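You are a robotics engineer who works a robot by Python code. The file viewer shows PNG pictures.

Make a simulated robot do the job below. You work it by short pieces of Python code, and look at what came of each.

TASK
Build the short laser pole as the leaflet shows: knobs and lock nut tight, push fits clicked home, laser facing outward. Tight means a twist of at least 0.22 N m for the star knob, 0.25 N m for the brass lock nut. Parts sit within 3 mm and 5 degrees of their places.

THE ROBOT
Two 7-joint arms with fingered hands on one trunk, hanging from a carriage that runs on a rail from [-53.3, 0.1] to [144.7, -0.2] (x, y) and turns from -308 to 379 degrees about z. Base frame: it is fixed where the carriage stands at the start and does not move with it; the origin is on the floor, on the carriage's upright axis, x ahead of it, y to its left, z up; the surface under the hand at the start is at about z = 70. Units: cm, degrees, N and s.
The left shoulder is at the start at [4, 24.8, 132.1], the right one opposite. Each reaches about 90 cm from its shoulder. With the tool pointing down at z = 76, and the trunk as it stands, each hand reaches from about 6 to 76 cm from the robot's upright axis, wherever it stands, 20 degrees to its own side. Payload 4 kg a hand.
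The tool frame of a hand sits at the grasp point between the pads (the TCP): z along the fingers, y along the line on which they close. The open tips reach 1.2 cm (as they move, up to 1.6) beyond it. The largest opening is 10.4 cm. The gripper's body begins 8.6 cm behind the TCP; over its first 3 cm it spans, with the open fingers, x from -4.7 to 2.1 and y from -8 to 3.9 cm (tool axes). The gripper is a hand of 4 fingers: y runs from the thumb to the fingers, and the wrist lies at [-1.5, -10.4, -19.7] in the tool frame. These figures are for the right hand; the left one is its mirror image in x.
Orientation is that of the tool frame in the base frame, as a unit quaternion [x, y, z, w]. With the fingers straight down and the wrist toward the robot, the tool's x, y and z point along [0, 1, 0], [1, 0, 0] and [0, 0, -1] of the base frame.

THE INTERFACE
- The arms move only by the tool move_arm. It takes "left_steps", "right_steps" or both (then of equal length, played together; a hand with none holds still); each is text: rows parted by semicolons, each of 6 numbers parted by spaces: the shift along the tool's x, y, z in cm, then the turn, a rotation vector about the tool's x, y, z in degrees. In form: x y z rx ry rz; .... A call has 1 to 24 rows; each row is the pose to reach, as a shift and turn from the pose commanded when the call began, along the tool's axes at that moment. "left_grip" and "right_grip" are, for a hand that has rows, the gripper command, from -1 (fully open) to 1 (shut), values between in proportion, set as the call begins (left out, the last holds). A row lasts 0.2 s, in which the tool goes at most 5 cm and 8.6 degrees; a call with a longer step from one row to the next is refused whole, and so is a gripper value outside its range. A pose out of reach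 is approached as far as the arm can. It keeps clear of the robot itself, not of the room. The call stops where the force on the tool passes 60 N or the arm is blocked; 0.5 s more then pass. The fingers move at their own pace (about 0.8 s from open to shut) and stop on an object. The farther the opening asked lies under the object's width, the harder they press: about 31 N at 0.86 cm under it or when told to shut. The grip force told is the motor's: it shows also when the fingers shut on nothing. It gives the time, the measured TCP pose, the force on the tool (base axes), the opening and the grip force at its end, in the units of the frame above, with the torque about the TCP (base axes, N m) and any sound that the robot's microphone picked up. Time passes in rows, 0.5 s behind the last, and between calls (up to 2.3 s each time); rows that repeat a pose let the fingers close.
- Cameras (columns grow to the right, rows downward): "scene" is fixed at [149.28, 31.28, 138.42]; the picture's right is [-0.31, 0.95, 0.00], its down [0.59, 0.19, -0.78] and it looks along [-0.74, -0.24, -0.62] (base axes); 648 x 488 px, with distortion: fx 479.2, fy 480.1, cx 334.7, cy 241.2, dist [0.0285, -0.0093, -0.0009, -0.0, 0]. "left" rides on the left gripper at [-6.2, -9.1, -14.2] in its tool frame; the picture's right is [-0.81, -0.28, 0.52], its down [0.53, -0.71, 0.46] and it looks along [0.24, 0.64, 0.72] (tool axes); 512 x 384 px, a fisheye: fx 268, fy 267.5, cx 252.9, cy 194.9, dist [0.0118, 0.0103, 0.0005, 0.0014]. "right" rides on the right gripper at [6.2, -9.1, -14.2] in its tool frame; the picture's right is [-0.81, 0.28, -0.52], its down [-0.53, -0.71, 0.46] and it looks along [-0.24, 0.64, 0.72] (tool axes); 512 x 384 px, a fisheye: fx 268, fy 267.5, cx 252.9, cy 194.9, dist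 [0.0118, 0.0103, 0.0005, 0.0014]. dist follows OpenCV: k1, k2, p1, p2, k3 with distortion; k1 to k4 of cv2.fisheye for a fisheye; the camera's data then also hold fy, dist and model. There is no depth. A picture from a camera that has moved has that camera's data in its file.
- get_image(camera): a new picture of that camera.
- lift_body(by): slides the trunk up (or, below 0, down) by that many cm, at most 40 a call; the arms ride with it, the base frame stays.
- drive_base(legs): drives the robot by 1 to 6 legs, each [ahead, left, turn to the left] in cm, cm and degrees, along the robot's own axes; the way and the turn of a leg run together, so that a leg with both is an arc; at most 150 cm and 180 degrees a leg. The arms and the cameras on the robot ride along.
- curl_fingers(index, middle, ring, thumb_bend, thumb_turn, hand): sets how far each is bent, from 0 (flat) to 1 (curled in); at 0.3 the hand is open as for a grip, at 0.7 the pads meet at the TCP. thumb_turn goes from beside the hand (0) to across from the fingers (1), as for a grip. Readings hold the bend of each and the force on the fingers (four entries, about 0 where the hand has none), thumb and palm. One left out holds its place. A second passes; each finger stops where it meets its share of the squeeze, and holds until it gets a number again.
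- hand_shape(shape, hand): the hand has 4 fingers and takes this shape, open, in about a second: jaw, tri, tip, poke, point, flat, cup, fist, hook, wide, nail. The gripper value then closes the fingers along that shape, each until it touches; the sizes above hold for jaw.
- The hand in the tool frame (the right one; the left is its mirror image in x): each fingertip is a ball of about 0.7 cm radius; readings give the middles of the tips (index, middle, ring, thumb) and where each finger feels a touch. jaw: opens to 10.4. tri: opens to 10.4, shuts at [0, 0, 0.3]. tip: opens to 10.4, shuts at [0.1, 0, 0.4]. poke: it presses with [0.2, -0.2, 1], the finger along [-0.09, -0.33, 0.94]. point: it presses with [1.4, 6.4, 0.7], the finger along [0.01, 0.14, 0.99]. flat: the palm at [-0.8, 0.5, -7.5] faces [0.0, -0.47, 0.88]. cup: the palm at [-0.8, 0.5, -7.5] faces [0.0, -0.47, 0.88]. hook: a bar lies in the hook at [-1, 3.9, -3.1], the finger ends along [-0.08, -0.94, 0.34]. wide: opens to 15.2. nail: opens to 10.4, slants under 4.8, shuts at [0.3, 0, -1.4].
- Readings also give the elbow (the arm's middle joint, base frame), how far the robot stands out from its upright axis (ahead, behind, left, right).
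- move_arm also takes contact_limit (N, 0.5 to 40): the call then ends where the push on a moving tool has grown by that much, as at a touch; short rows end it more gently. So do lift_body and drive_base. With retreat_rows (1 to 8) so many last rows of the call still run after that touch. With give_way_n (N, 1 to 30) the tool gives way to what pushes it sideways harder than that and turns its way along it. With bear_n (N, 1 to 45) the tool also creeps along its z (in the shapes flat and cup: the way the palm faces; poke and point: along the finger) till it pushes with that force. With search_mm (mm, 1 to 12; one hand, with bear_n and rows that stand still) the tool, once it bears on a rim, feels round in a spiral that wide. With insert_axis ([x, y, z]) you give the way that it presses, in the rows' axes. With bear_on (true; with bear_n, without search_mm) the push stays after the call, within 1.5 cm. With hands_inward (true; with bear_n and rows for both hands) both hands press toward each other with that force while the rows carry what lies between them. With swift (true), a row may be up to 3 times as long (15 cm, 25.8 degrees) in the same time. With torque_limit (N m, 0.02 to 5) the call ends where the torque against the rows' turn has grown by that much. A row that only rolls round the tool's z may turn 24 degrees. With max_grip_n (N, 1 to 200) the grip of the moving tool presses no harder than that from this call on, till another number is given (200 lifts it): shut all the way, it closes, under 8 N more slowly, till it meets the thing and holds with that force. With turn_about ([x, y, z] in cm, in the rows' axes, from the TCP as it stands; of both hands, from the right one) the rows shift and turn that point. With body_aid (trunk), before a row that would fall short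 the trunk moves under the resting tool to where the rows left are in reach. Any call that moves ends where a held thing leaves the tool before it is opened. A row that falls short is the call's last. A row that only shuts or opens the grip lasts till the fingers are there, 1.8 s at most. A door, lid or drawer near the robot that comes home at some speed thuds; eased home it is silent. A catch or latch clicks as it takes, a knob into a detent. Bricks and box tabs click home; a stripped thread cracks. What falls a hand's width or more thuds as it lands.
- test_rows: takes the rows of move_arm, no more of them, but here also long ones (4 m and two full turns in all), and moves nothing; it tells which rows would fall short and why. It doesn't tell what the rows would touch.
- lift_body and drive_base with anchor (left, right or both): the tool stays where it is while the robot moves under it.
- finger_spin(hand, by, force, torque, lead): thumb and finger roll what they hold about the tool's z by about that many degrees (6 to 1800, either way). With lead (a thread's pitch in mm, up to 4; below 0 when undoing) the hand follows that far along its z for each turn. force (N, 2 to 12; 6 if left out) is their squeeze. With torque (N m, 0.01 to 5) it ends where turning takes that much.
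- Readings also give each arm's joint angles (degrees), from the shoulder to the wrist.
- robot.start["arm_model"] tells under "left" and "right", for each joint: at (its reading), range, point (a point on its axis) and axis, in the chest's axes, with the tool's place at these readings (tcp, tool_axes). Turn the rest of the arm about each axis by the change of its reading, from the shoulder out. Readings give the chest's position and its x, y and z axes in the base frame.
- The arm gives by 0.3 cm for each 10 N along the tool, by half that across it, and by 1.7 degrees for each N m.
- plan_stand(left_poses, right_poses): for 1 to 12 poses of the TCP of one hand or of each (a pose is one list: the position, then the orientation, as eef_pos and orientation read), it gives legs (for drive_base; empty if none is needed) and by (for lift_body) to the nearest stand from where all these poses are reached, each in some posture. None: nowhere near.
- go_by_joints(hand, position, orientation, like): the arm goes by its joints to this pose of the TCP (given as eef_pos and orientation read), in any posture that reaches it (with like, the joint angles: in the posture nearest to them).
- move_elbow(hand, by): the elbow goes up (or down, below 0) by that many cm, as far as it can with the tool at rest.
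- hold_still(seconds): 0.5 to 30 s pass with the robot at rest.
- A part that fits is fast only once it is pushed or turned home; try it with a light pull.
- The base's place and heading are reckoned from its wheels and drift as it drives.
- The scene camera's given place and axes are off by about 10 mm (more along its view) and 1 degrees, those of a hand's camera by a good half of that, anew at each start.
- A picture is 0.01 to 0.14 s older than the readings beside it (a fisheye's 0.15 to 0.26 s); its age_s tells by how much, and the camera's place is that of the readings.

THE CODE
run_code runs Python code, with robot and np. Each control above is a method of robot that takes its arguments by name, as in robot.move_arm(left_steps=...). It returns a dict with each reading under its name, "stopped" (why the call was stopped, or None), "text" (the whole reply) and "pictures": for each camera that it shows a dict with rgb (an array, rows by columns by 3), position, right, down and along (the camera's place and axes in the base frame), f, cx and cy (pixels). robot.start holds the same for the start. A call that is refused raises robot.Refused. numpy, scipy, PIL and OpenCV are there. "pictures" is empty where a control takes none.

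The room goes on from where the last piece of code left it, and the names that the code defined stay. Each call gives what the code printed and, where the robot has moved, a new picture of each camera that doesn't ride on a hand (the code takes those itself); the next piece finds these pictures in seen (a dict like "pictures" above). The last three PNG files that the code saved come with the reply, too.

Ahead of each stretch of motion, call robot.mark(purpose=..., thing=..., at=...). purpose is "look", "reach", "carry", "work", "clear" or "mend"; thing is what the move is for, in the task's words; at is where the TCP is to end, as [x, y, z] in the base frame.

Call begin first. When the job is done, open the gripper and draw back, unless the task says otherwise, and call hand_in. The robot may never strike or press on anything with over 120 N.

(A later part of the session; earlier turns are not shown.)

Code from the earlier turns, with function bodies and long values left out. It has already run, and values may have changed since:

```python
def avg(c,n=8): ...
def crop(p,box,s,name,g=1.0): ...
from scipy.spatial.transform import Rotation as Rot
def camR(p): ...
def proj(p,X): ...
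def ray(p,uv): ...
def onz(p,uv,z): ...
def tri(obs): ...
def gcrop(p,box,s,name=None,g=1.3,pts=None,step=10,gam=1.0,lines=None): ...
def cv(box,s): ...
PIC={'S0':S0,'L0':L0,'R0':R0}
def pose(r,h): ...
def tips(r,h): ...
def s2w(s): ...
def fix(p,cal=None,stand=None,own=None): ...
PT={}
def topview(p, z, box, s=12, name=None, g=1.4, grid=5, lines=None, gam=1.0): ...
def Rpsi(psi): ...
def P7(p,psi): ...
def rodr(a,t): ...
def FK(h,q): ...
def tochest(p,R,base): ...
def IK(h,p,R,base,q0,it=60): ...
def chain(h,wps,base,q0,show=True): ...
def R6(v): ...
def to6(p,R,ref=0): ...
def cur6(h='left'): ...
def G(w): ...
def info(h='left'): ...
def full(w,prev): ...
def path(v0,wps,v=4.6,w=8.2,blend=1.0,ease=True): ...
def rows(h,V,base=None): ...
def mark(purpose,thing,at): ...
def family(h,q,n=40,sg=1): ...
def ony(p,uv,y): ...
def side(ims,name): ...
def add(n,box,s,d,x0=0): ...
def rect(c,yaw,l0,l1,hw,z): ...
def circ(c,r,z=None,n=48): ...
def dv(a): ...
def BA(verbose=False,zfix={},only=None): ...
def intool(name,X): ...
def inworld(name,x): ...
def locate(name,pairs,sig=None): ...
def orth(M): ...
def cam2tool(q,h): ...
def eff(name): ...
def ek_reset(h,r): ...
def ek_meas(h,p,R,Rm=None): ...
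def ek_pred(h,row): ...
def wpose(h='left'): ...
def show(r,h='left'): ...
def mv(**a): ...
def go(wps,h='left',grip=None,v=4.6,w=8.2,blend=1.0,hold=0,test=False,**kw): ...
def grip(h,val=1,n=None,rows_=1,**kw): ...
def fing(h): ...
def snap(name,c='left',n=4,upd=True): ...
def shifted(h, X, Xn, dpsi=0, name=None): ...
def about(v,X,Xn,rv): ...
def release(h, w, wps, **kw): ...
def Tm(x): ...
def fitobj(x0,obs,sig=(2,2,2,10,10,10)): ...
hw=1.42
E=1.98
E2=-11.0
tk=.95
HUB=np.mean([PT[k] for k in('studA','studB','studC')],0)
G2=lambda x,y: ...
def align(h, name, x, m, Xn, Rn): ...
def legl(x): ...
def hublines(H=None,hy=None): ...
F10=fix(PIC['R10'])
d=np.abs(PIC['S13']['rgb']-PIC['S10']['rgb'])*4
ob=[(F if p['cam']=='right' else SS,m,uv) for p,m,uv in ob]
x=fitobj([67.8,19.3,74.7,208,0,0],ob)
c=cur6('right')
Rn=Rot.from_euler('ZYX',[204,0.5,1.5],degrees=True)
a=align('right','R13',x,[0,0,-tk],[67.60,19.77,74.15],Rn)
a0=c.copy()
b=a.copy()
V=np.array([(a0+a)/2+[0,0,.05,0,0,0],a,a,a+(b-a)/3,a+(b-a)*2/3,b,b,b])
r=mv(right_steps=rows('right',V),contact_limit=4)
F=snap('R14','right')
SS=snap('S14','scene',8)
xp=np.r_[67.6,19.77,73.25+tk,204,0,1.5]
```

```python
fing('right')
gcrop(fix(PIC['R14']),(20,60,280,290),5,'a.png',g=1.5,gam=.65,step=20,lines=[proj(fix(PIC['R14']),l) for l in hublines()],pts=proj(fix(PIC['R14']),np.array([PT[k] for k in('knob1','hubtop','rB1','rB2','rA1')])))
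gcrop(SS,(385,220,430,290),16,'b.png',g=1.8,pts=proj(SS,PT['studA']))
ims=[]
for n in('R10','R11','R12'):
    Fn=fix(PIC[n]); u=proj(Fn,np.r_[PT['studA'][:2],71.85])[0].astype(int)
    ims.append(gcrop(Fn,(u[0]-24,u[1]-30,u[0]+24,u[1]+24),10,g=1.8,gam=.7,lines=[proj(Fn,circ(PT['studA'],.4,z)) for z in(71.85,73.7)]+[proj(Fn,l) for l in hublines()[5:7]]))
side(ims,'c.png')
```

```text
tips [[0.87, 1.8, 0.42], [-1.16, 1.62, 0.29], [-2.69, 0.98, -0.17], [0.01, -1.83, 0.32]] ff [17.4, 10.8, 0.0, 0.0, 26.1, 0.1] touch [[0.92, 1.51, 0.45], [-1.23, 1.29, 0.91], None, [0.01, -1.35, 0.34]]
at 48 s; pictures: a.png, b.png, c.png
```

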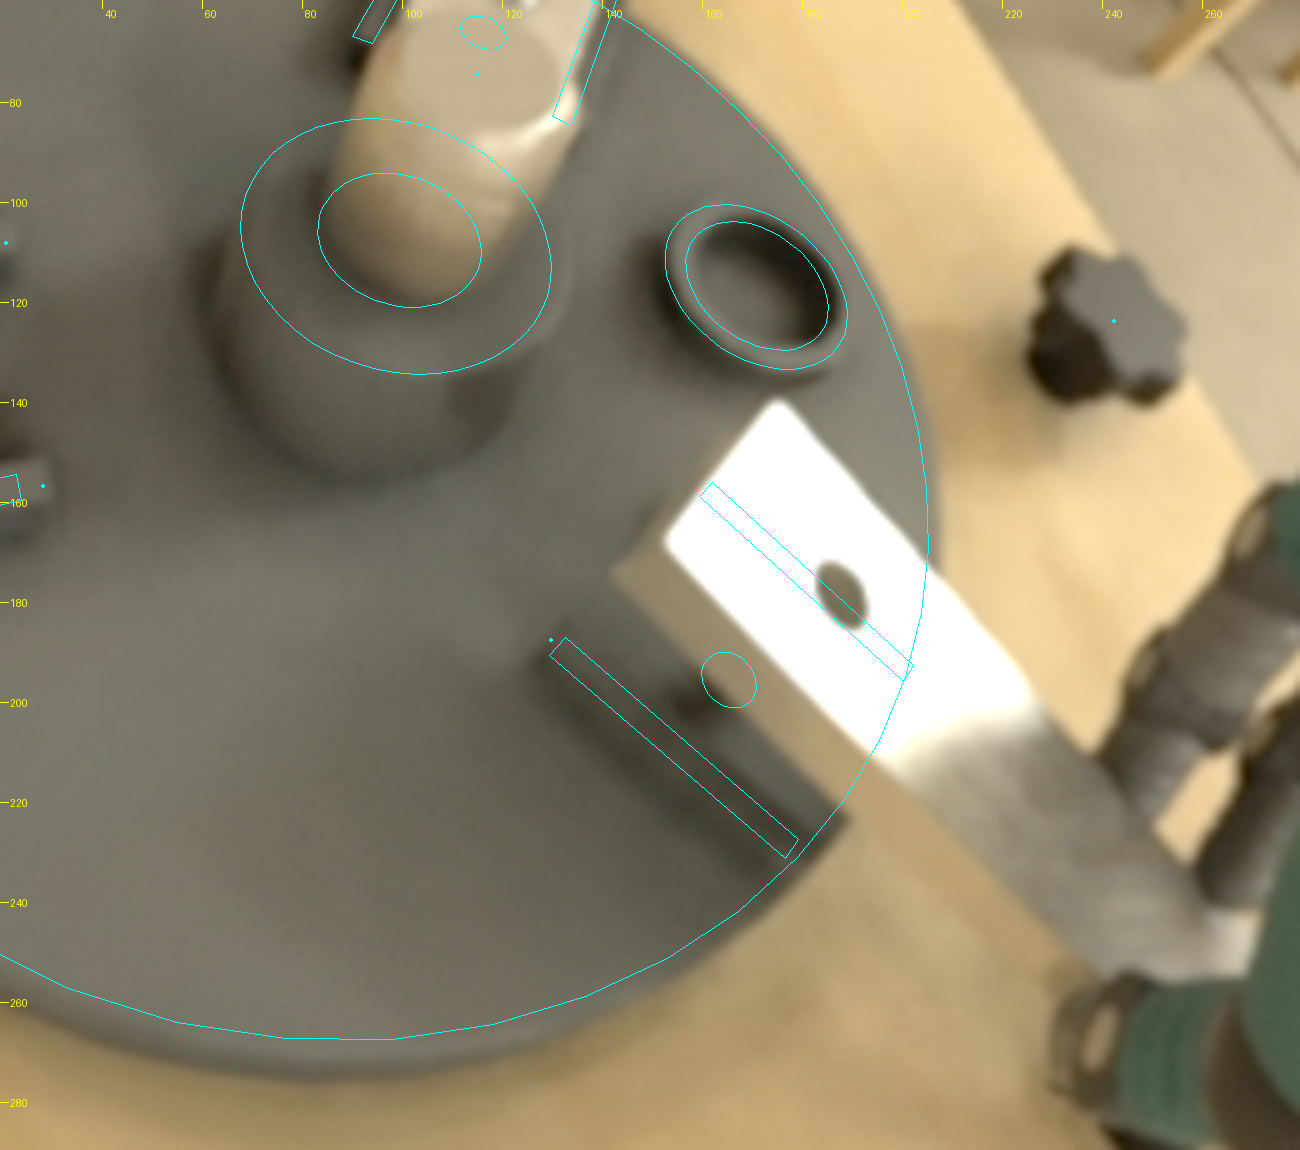

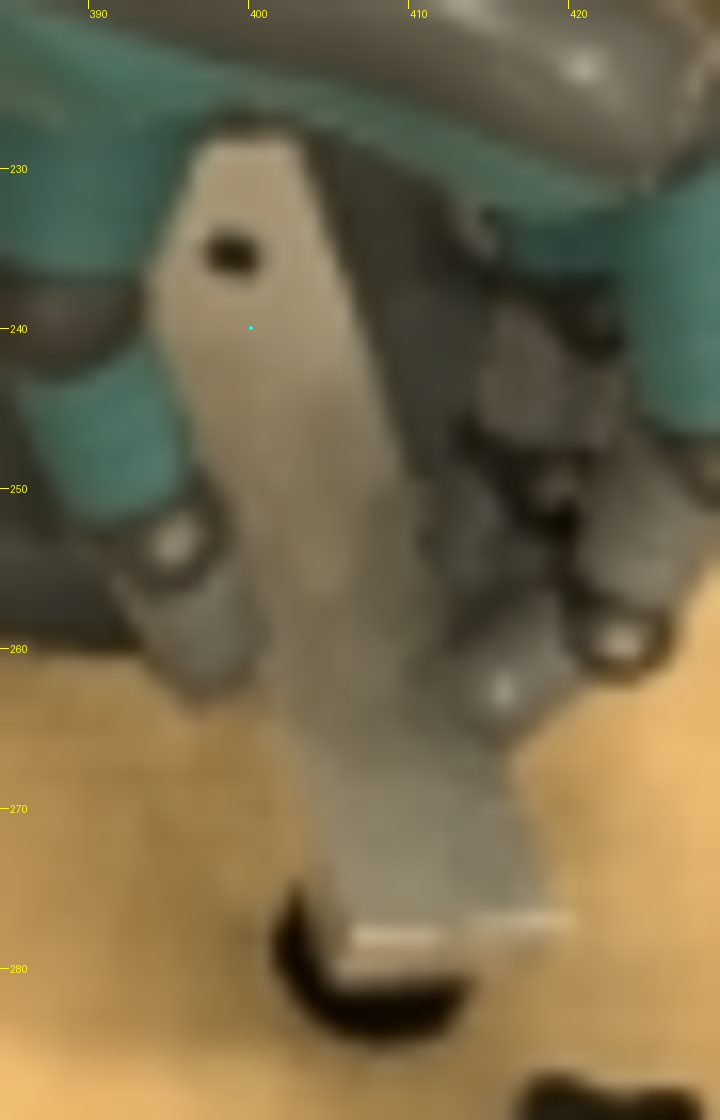

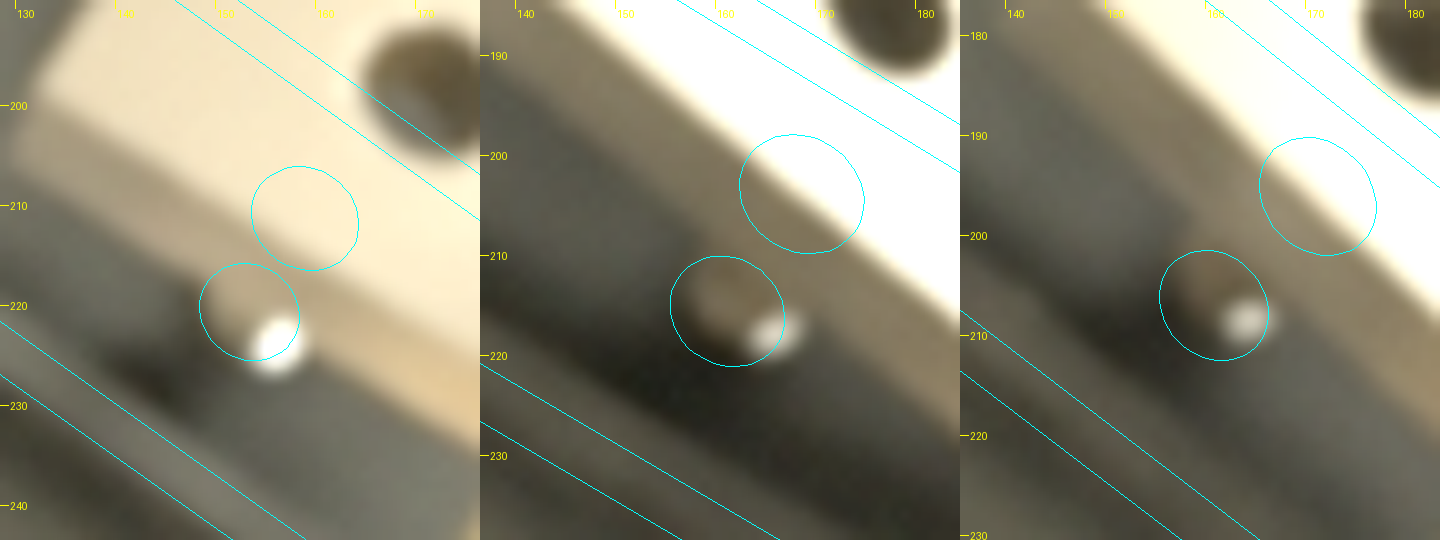

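```python
f=cv((20,60),5); g_=cv((385,220),16)
F=locate('R14',[('hubtop',f(481,75)),('socket',f(757,286)),('knob1',f(1119,320)),('rB2',f(46,485))]); SS=fix(PIC['S14'])
ob=[(F,(0,0,0),f(842,596)),(F,(E,-hw,0),f(778,397)),(F,(E,hw,0),f(662,540)),(F,(E,hw,-tk),f(608,572)),(F,[(E,-hw,0),(E2,-hw,0)],f(1030,690)),(F,[(E,hw,0),(E2,hw,0)],f(875,757)),(F,[(E,hw,-tk),(E2,hw,-tk)],f(1090,975)),
(SS,(E2,-hw,0),g_(572,918)),(SS,(E2,hw,0),g_(352,938)),(SS,(E2,hw,-tk),g_(335,990)),(SS,(0,0,0),g_(233,256)),(SS,(E,-hw,0),g_(300,135))]
x=fitobj([67.8,19.3,74.7,205,-9,0],ob); print(intool('R14',x[:3]),to6(*eff('R14'),117),cur6('right'))
print('hole bottom',x[:3]+Tm(x).apply([0,0,-tk]),'foot',x[:3]+Tm(x).apply([-9.6,0,-2.85]))
```

```text
own [ 0.01 -0.03  0.08 -0.12  0.04  0.07] res [0.54 0.4  0.38 0.36]
fit [ 67.79  19.49  75.04 207.78 -11.31   5.  ] sd [0.03 0.04 0.06 0.37 0.57 0.9 ] res px [-0.3 -1.  -0.4  0.1  0.1 -0.   0.9  0.7  1.1 -0.1 -8.5  0.1  0.2  0.2 -0.1  0.1 -0.5  0.2 -0.2  0.   0.1]
[ 5.72  0.3  -1.87] [ 73.09  22.16  74.06 118.84   6.87  -6.27] [ 73.13  22.18  74.13 118.89   6.93  -6.27]
hole bottom [67.66 19.33 74.12] foot [75.74 23.39 70.38]
at 48 s; pictures: none, as the robot has not moved
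```

```python
Rn=Rot.from_euler('ZYX',[204,-2.5,3],degrees=True)
a=align('right','R14',x,[0,0,-tk],[67.63,19.79,75.1],Rn); c=cur6('right'); print(a)
mark('mend','leg',a)
r=go([c+[0,0,1,0,0,0],a],'right',v=.7,w=3,hold=2); fing('right')
F=snap('R15','right'); SS=snap('S15','scene',8)
gcrop(F,(20,50,280,280),5,'a.png',g=1.5,gam=.65,step=20,pts=proj(F,np.array([PT[k] for k in('knob1','hubtop','rB1','rB2','rA1','socket')])))
gcrop(SS,(385,220,430,290),16,'b.png',g=1.8,pts=proj(SS,PT['studA']))
```

```text
[ 73.23  22.21  76.05 114.97  11.86 -13.98]
t 50.0 stop: None | est [ 73.21  22.23  76.05 115.    11.86 -13.97] meas [ 73.1   22.33  76.05 115.27  11.82 -13.87] F [0.32, -0.16, -1.22] T [-0.04, -0.03, 0.0] w 1.84 gf 29.0
   tips [[0.88, 1.88, 0.37], [-1.16, 1.62, 0.29], [-2.7, 0.87, -0.18], [0.01, -1.83, 0.32]] ff [18.1, 9.8, 0.0, 0.1, 26.0, 0.0] touch [[0.79, 1.5, 0.35], [-1.13, 1.3, 0.91], None, [-0.05, -1.33, 0.3]]
at 50 s; pictures: scene, a.png, b.png
```

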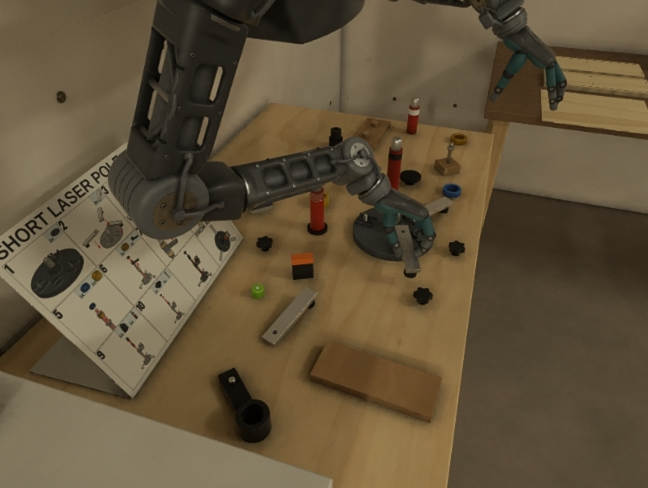

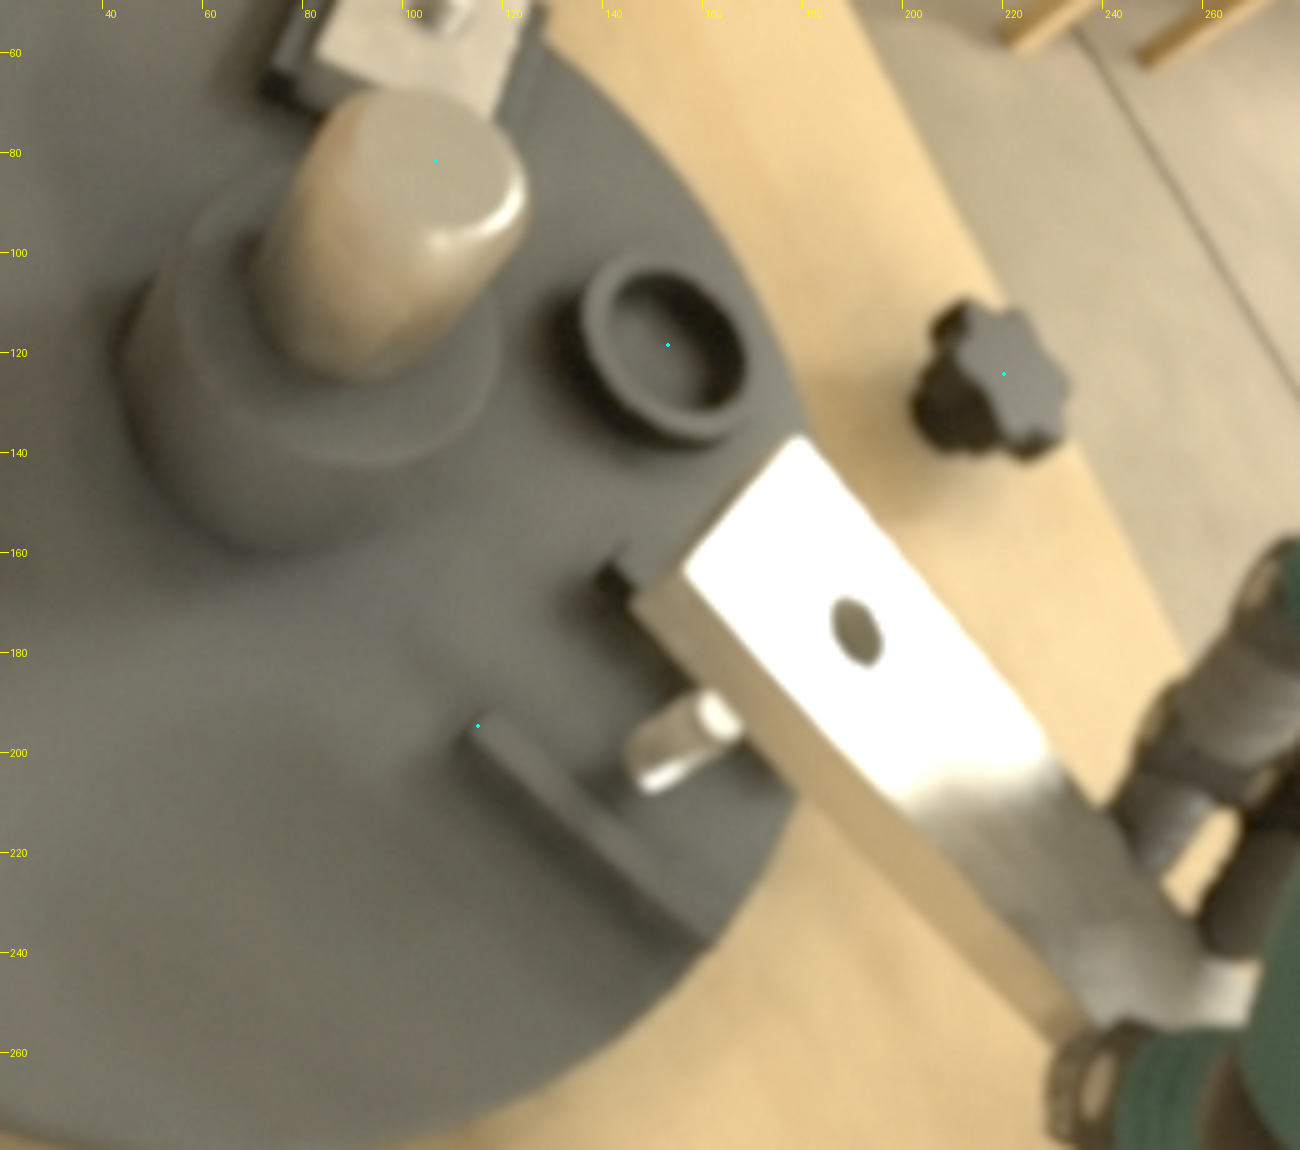

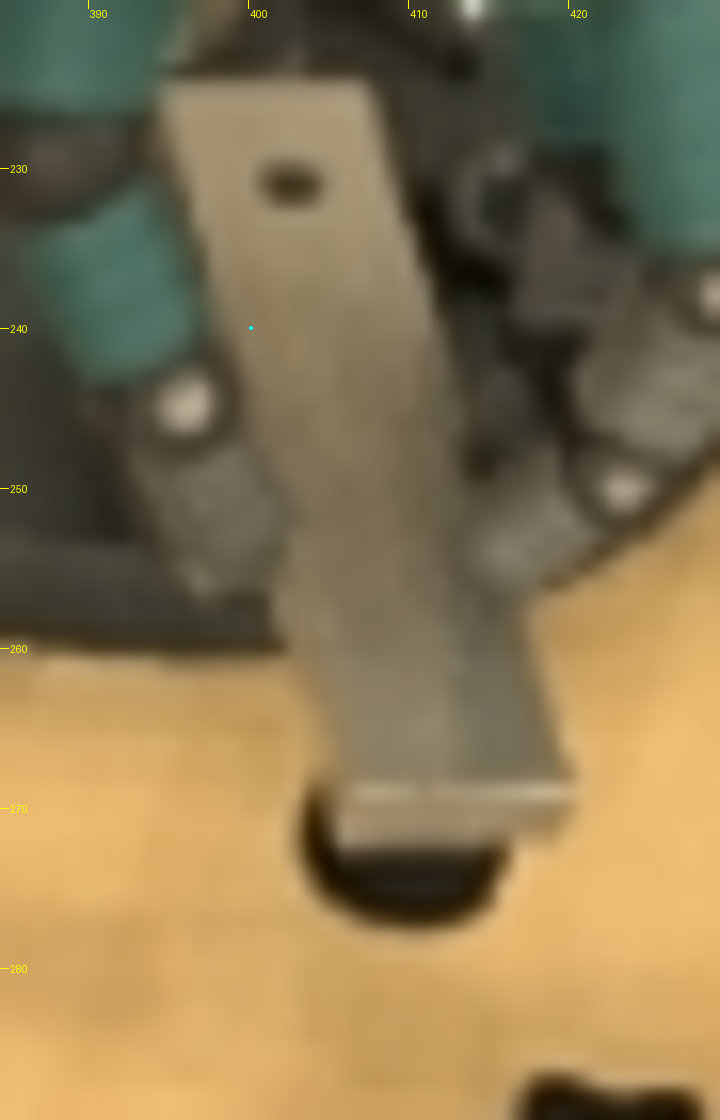

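```python
f=cv((20,50),5)
add('R15',(20,50),5,{'hubtop':(434,159),'socket':(666,345),'knob1':(1012,376),'rA1':(480,720),'studA':(719,712)})
BA(only=['studA','hubtop','socket','knob1','rA1'])
F=fix(PIC['R15']); SS=fix(PIC['S15']); tk=1.05
ob=[(F,(0,0,0),f(857,631)),(F,(E,-hw,0),f(799,433)),(F,(E,hw,0),f(682,569)),(F,(E,hw,-tk),f(627,603)),(F,[(E,-hw,0),(E2,-hw,0)],f(1050,748)),(F,[(E,hw,0),(E2,hw,0)],f(895,802)),(F,[(E,hw,-tk),(E2,hw,-tk)],f(1050,1042)),
(SS,(E2,-hw,0),g_(576,790)),(SS,(E2,hw,0),g_(348,792)),(SS,(E2,hw,-tk),g_(338,850)),(SS,(0,0,0),g_(291,185)),(SS,(E,-hw,0),g_(368,80)),(SS,(E,hw,0),g_(158,80))]
x=fitobj([67.6,20,76,203,-3,0],ob); print(intool('R15',x[:3]),to6(*eff('R15'),117),cur6('right'))
print('hole bottom',x[:3]+Tm(x).apply([0,0,-tk]),'foot',x[:3]+Tm(x).apply([-9.6,0,-2.85]))
gcrop(F,(130,130,240,230),10,'a.png',g=1.3,gam=.8,lines=[proj(F,circ(PT['studA'],.4,z)) for z in(71.85,73.55)]+[proj(F,circ(PT['studA'],.25))]+[proj(F,l) for l in legl(x)]+[proj(F,x[:3]+Tm(x).apply(rect([0,0],0,E2,E,hw,-tk)))])
```

```text
hubtop [61.44 17.05 76.73] S0:0.5 L0:0.3 R0:0.4 R5:0.2 S5:0.0 R10:0.3 R13:0.0 R15:0.2
studA [67.61 19.79 73.72] S0:0.3 L0:0.6 R0:1.0 R5:0.4 R15:0.1
socket [62.03 23.21 72.29] S0:0.5 L0:1.0 R0:0.6 L2:0.4 R5:1.0 S5:0.5 R10:0.4 R13:1.0 R15:0.5
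knob1 [63.77 31.39 72.11] S0:0.3 L0:0.5 R0:0.4 R3:0.2 L2:0.5 R10:0.2 R13:0.3 R15:0.6
vial [88.75 -3.96 71.8 ] S0:1.0 L0:0.6 R0:1.3 R3:0.8 R4:0.8
rA1 [66.38 17.41 72.45] R10:1.0 R5:0.5 R15:0.4
{'scene': array([-0.58, -0.55,  1.88, -0.38,  0.4 , -0.32]), 'left': array([-0.14, -0.24,  1.59,  0.07, -0.17, -0.31]), 'right': array([ 0.23,  0.06,  0.36, -0.42,  0.26, -0.3 ])} {0: array([0., 0., 0.]), 1: array([ 0., -0.,  0.]), 2: array([ 0.03,  0.16, -0.12])} cost 68
{'L0': array([ 0.03, -0.  , -0.02, -0.03, -0.16,  0.03]), 'L2': array([-0.01, -0.  ,  0.02, -0.01,  0.02,  0.05]), 'R0': array([-0.03, -0.07,  0.05, -0.33,  0.12,  0.02]), 'R10': array([-0.02, -0.02, -0.09, -0.1 , -0.06,  0.17]), 'R13': array([-0.06,  0.04,  0.08,  0.2 ,  0.38, -0.28]), 'R15': array([ 0.04,  0.01, -0.01, -0.13, -0.03,  0.05]), 'R3': array([ 0.03,  0.05,  0.03, -0.12,  0.23, -0.91]), 'R4': array([-0.03, -0.05,  0.01, -0.07,  0.02,  0.11]), 'R5': array([ 0.04, -0.03, -0.03,  0.01, -0.06,  0.52])}
fit [ 67.61  20.09  76.24 202.74  -4.     3.96] sd [0.02 0.04 0.04 0.32 0.43 0.82] res px [ 0.1 -0.5 -0.2  0.1  0.5 -0.4 -0.4  0.7  0.9 -0.1 -1.3  0.3 -0.   0.2 -0.1 -0.2  0.   0.1 -0.2  0.1  0.2  0.1  0.1]
[ 5.62  0.44 -2.03] [ 73.16  22.32  75.96 115.24  11.71 -13.84] [ 73.21  22.25  76.04 115.03  11.85 -13.96]
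hole bottom [67.57 19.99 75.19] foot [76.33 23.53 72.73]
at 50 s; pictures: a.png
```

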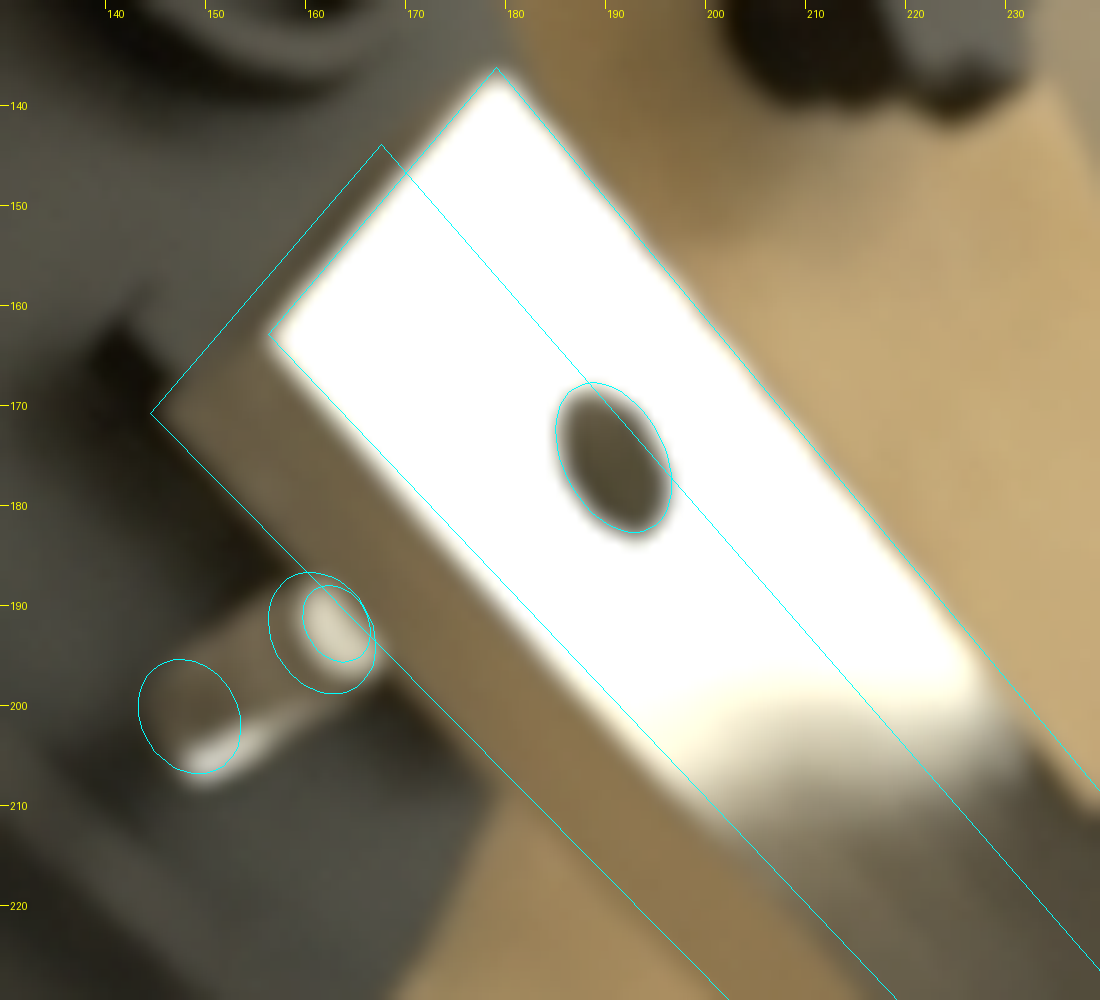

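```python
Rn=Rot.from_euler('ZYX',[203.5,0.5,1.0],degrees=True)
a=align('right','R15',x,[0,0,-tk],[67.62,19.80,74.1],Rn); print(a)
mark('mend','leg',a)
r=go([a],'right',v=.5,w=2,hold=2); fing('right')
F=snap('R16','right'); SS=snap('S16','scene',8)
xp=np.r_[np.array([67.62,19.80,74.1])+Rn.apply([0,0,tk]),203.5,.5,1]
gcrop(F,(60,40,250,240),6.5,'a.png',g=1.3,gam=.7,step=20,pts=proj(F,np.array([PT[k] for k in('knob1','hubtop','rA1','socket')])),lines=[proj(F,circ(PT['studA'],.4,71.85))]+[proj(F,l) for l in legl(xp)])
gcrop(SS,(385,220,430,290),16,'b.png',g=1.8,pts=proj(SS,PT['studA']),lines=[proj(SS,l) for l in legl(xp)])
```

```text
[ 73.19  22.04  75.42 115.45  16.48 -16.81]
t 51.3 stop: None | est [ 73.19  22.05  75.41 115.45  16.47 -16.79] meas [ 73.22  22.1   75.37 115.37  16.39 -16.67] F [0.03, 0.33, -1.07] T [0.01, 0.0, 0.0] w 1.84 gf 30.3
   tips [[-0.03, 1.94, 0.4], [-1.26, 1.34, 0.28], [-2.67, 1.0, -0.07], [0.43, -1.73, 0.35]] ff [20.8, 9.0, 0.0, 0.0, 28.0, 0.1] touch [[0.14, 1.55, 0.34], [-0.79, 1.17, 0.88], None, [0.32, -1.32, 0.28]]
at 51 s; pictures: scene, a.png, b.png
```

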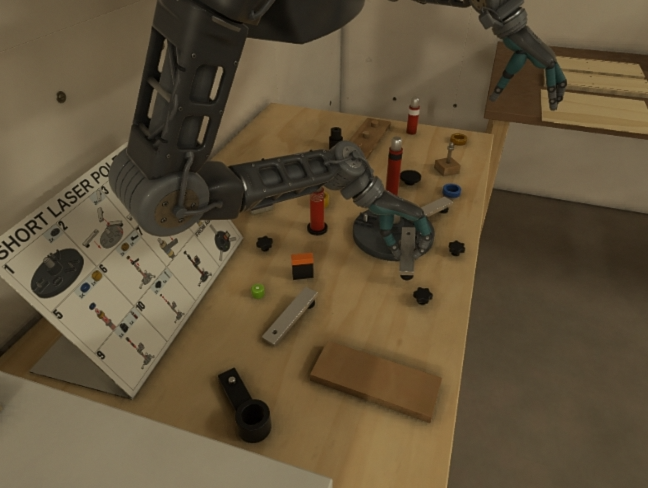

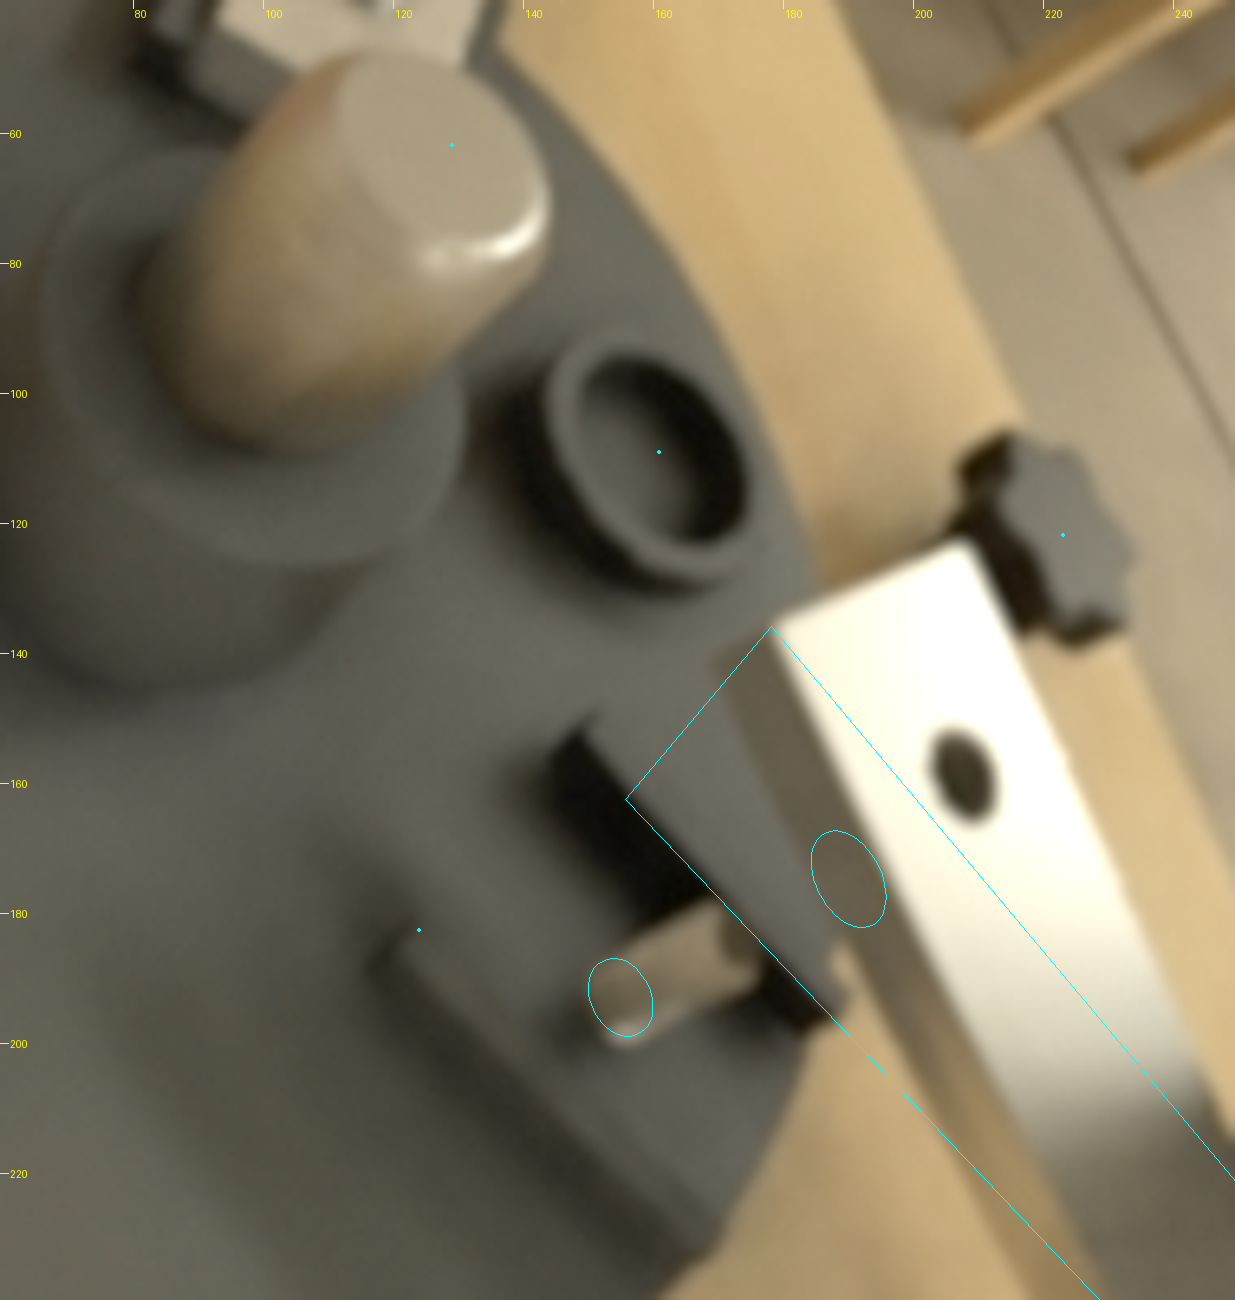

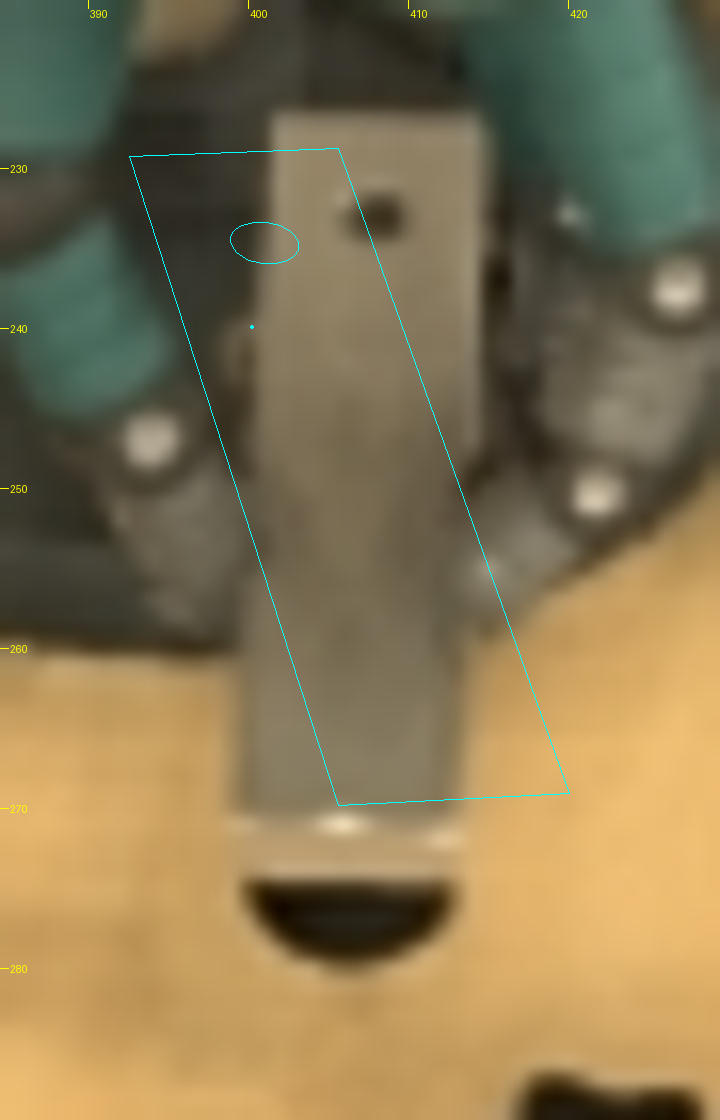

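```python
c=cur6('right'); a=c+[0,0,.6,0,0,0]
mark('mend','leg',a)
r=go([a],'right',grip=1,hold=4,max_grip_n=12); fing('right')
F=snap('R17','right'); SS=snap('S17','scene',8)
gcrop(F,(60,40,270,260),6,'a.png',g=1.3,gam=.7,step=20,pts=proj(F,np.array([PT[k] for k in('knob1','hubtop','rA1','socket','studA')])))
gcrop(SS,(385,220,430,290),16,'b.png',g=1.8,pts=proj(SS,PT['studA']))
```

```text
t 52.3 stop: stopped in row 3 (right hand): the held thing left the tool; the commanded pose is now the measured one | est [ 73.19  22.03  76.07 115.37  16.39 -16.67] meas [ 73.19  22.03  76.07 115.37  16.39 -16.67] F [0.73, -0.18, 0.54] T [0.01, 0.03, -0.01] w 0.78 gf 14.9
    {'stopped in row 3 (right hand)': 'the held thing left the tool; the commanded pose is now the measured one'}
   tips [[0.53, 0.58, 0.17], [-1.07, 0.82, 0.19], [-2.76, 0.93, -0.13], [-0.1, -0.16, -0.2]] ff [0.0, 0.0, 0.0, 0.0, 0.0, 0.0] touch None
at 53 s; pictures: scene, a.png, b.png
```

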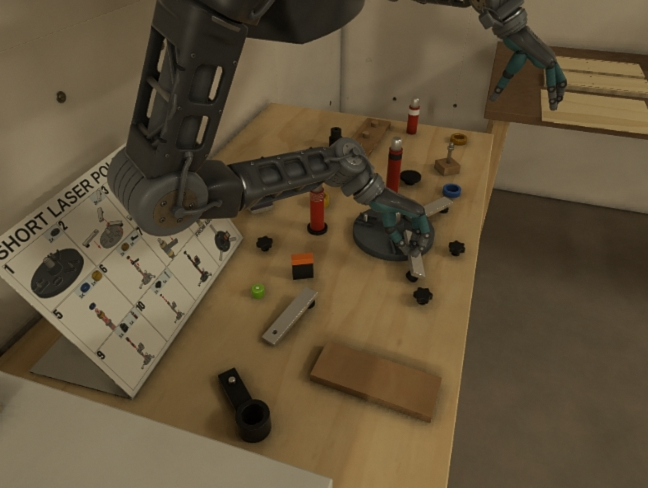

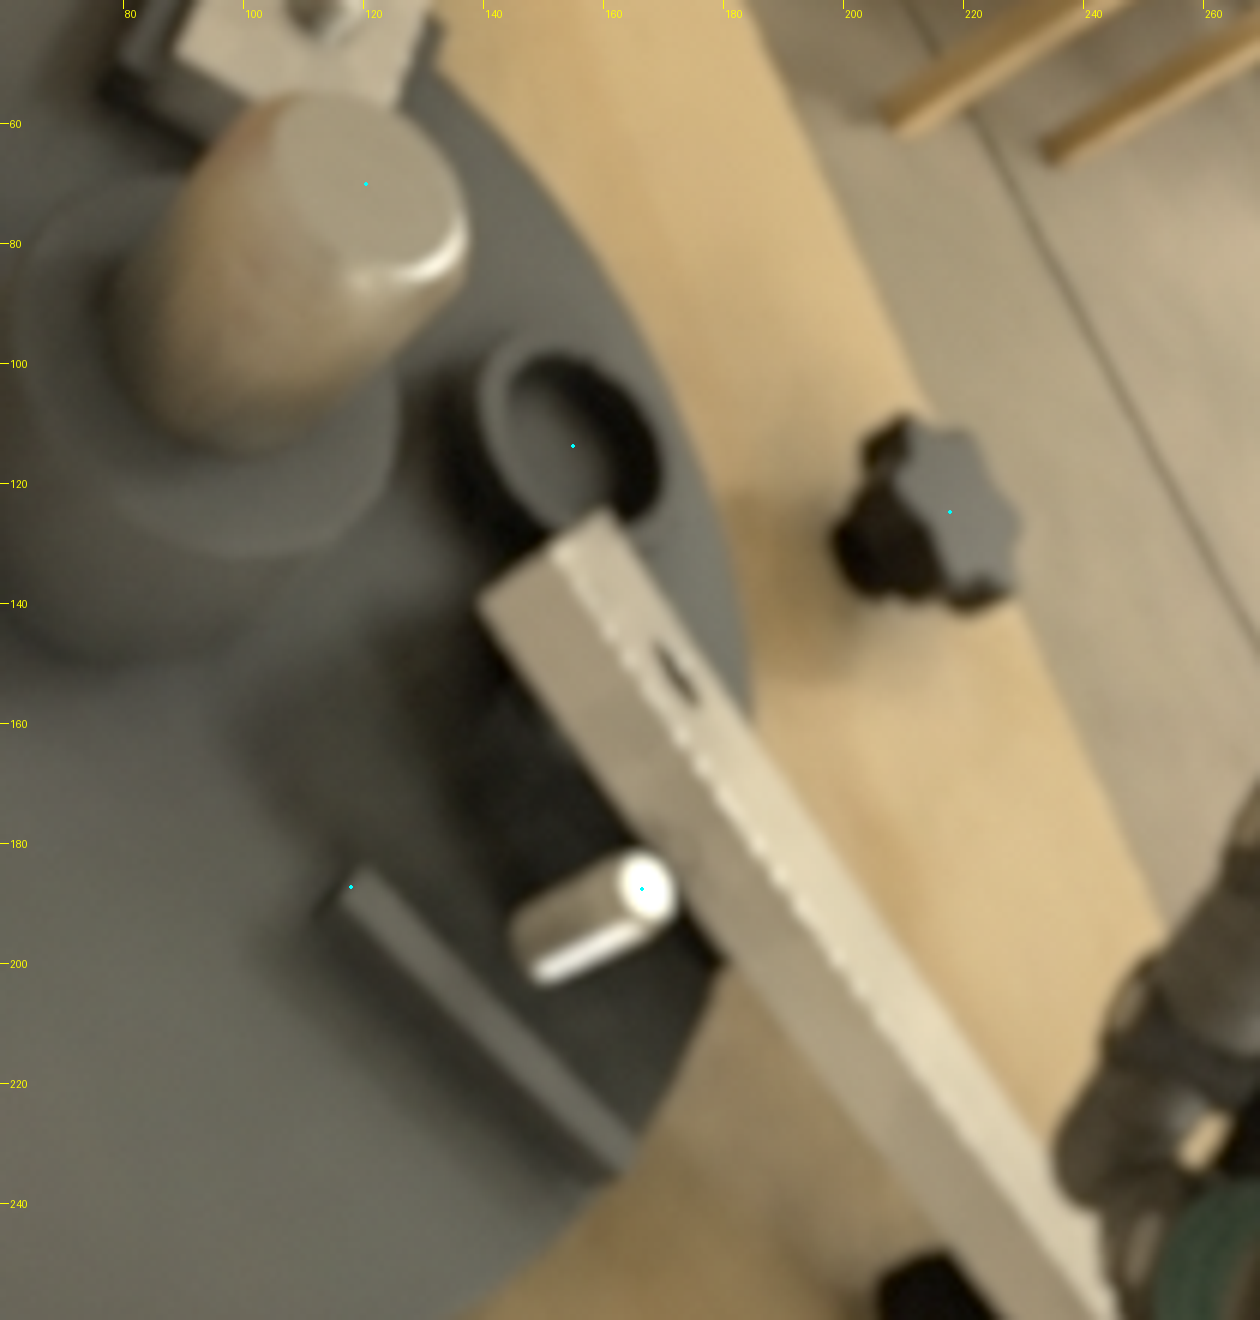

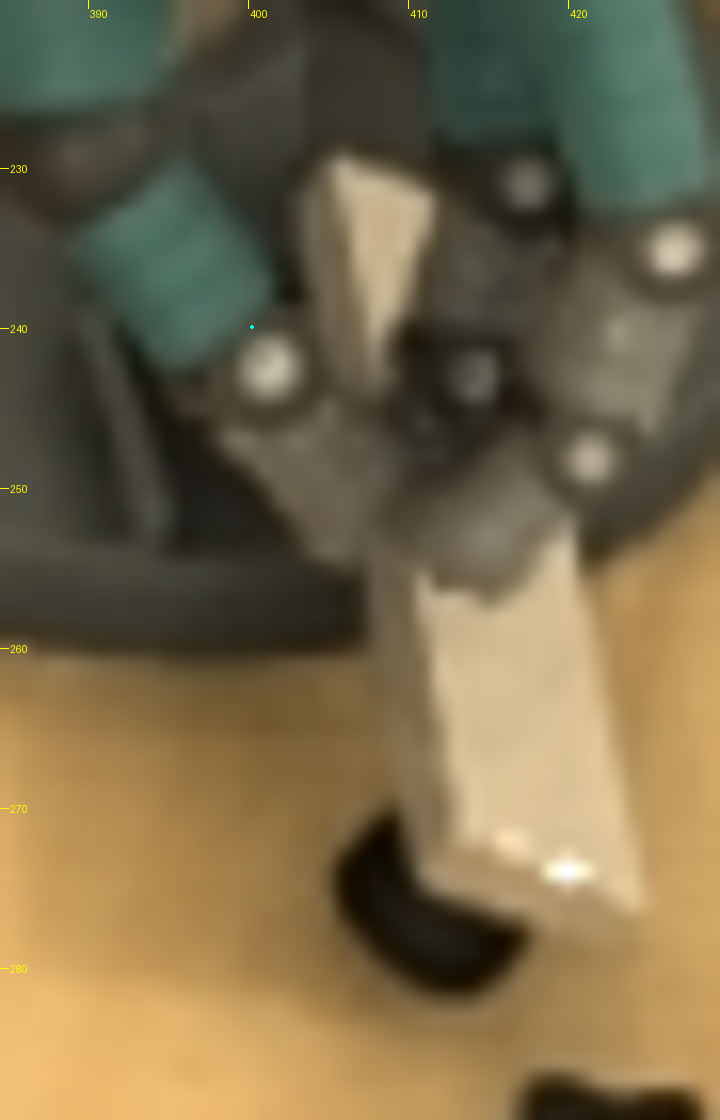

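```python
F=snap('R18','right'); SS=snap('S18','scene',8)
print(np.abs(PIC['R18']['rgb']-PIC['R17']['rgb']).max(),np.abs(PIC['S18']['rgb']-PIC['S17']['rgb']).max())
gcrop(F,(60,40,330,384),4,'a.png',g=1.3,gam=.7,step=20,pts=proj(F,np.array([PT[k] for k in('knob1','hubtop','rA1','socket','studA')])))
gcrop(SS,(385,220,430,290),16,'b.png',g=1.8,pts=proj(SS,PT['studA']))
```

```text
3.5 1.875
at 53 s; pictures: a.png, b.png
```

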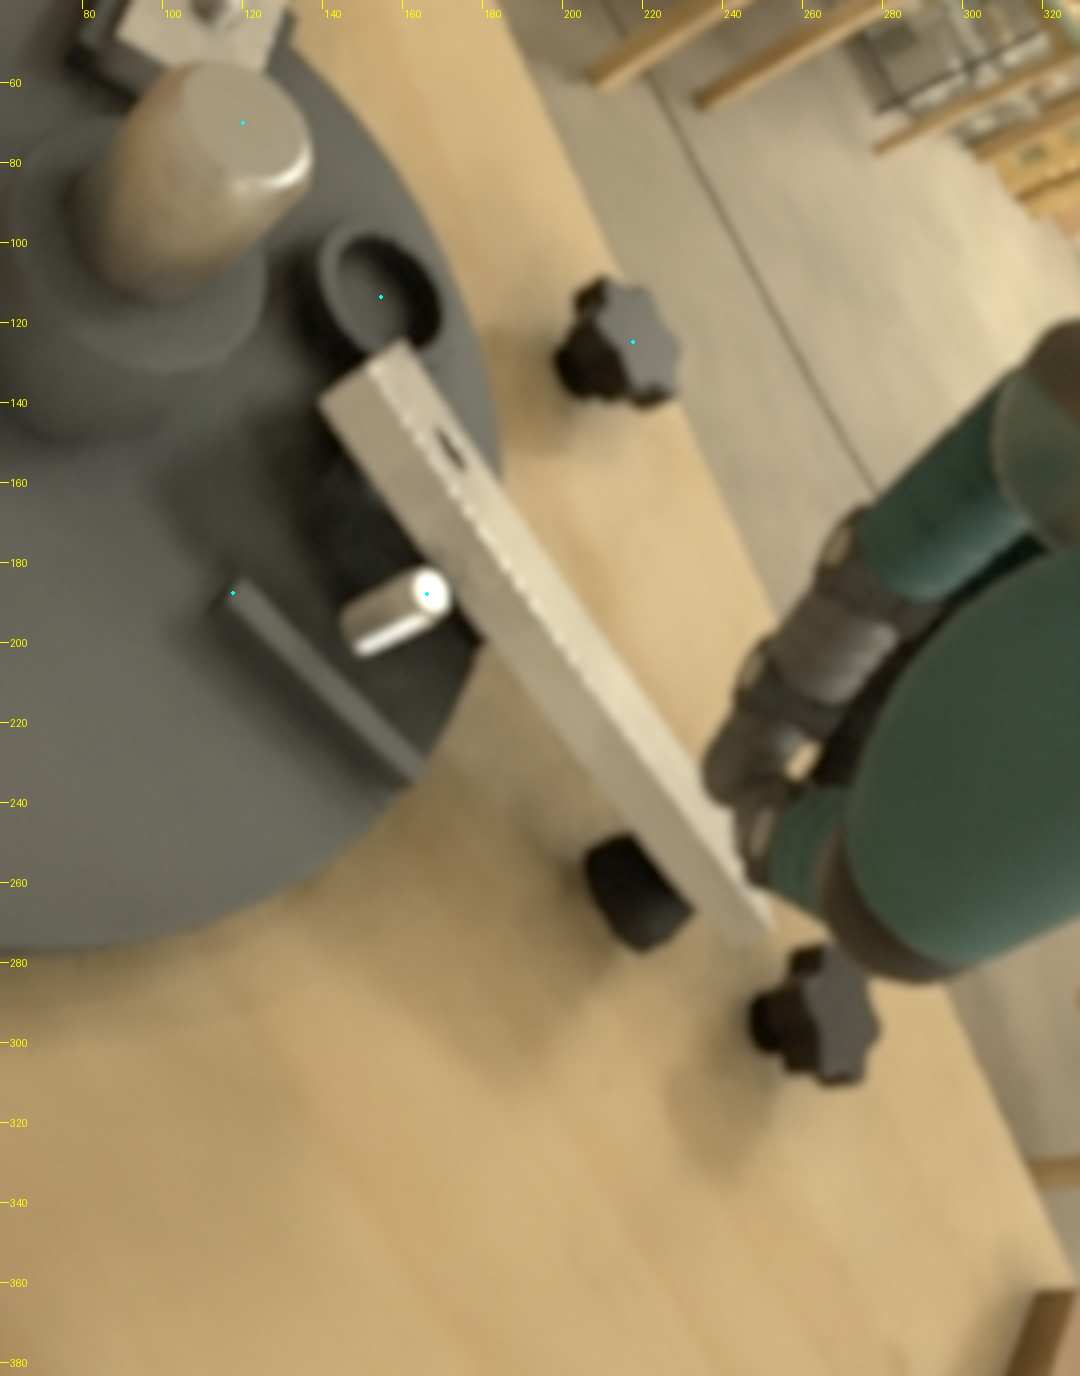

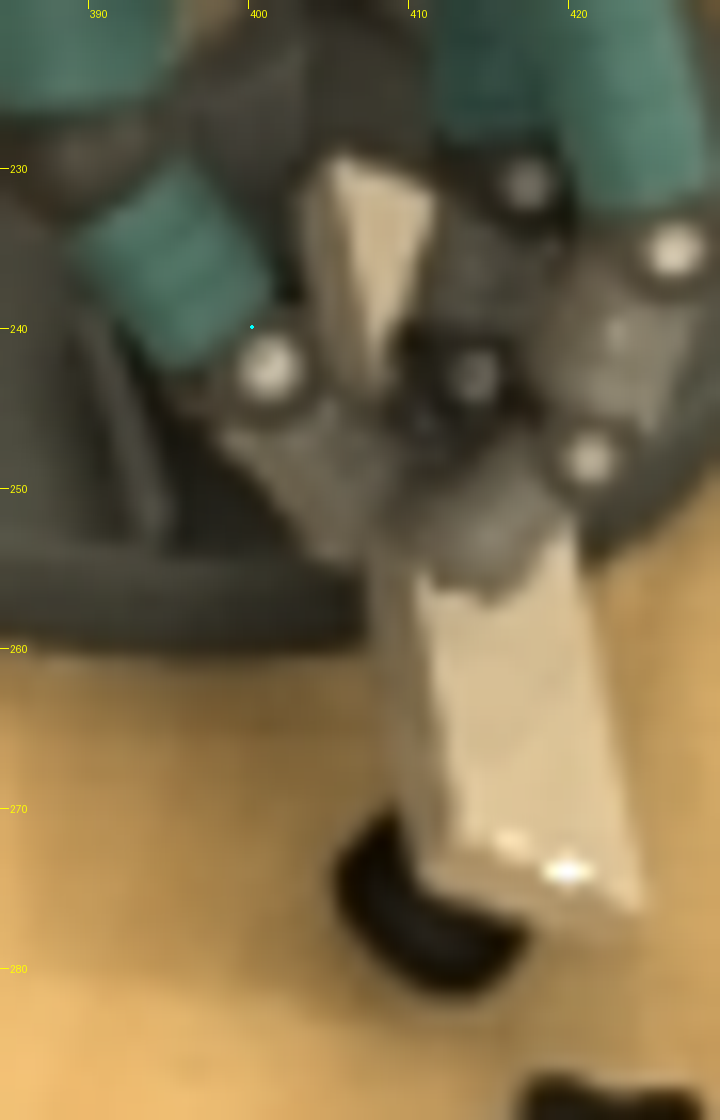

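```python
f=cv((60,40),6); f4=cv((60,40),4)
F=locate('R17',[('hubtop',f(366,183)),('knob1',f(957,514)),('rA1',f(352,880)),('studA',f(646,885))]); SS=fix(PIC['S17'])
ob=[(F,(0,0,0),f(677,675)),(F,(E,-hw,0),f(605,506)),(F,(E,hw,0),f(550,545)),(F,(E,hw,-tk),f(474,600)),(F,(E2,hw,0),f4(776,928)),(F,(E2,hw,-tk),f4(738,948)),(F,[(E,-hw,0),(E2,-hw,0)],f(1050,1140)),
(SS,(E2,-hw,0),g_(648,912)),(SS,(E2,hw,0),g_(458,836)),(SS,(E2,hw,-tk),g_(418,885)),(SS,(E,hw,0),g_(335,155))]
x=fitobj([67.,21,74,200,-8,25],ob); print(to6(*eff('R17'),117),cur6('right'))
for m in [(E,hw,-tk),(E,-hw,-tk),(-1.8,-hw,-tk),(-1.8,hw,-tk),(-5,hw,0),(-5,-hw,0),(-9.6,0,-2.85),(-9.6,-1.2,-2.85)]: print(m,x[:3]+Tm(x).apply(m))
xleg=x
```

```text
own [ 0.1  -0.07  0.05 -0.2   0.07  0.2 ] res [0.59 0.55 0.65 0.38]
fit [ 65.47  22.01  73.4  198.16  -2.13  25.8 ] sd [0.02 0.07 0.06 0.4  0.4  0.74] res px [ 0.1 -1.1  0.   0.1  0.3  0.4 -0.1  0.5  0.6 -0.3 -1.3  0.5 -0.4  0.5 -0.8  0.3 -0.5 -0.1 -0.2  0.2 -0.1]
[ 73.17  22.14  75.99 115.52  16.22 -16.55] [ 73.15  22.17  76.02 115.32  16.37 -16.68]
(1.98, 1.42, -1.05) [64.12 19.75 73.14]
(1.98, -1.42, -1.05) [63.27 22.16 71.91]
(-1.8, -1.42, -1.05) [66.86 23.34 71.77]
(-1.8, 1.42, -1.05) [67.7  20.92 73.  ]
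(-5, 1.42, 0) [70.63 22.36 73.83]
(-5, -1.42, 0) [69.79 24.78 72.59]
(-9.6, 0, -2.85) [74.88 23.8  70.48]
(-9.6, -1.2, -2.85) [74.52 24.82 69.95]
at 53 s; pictures: none, as the robot has not moved
```

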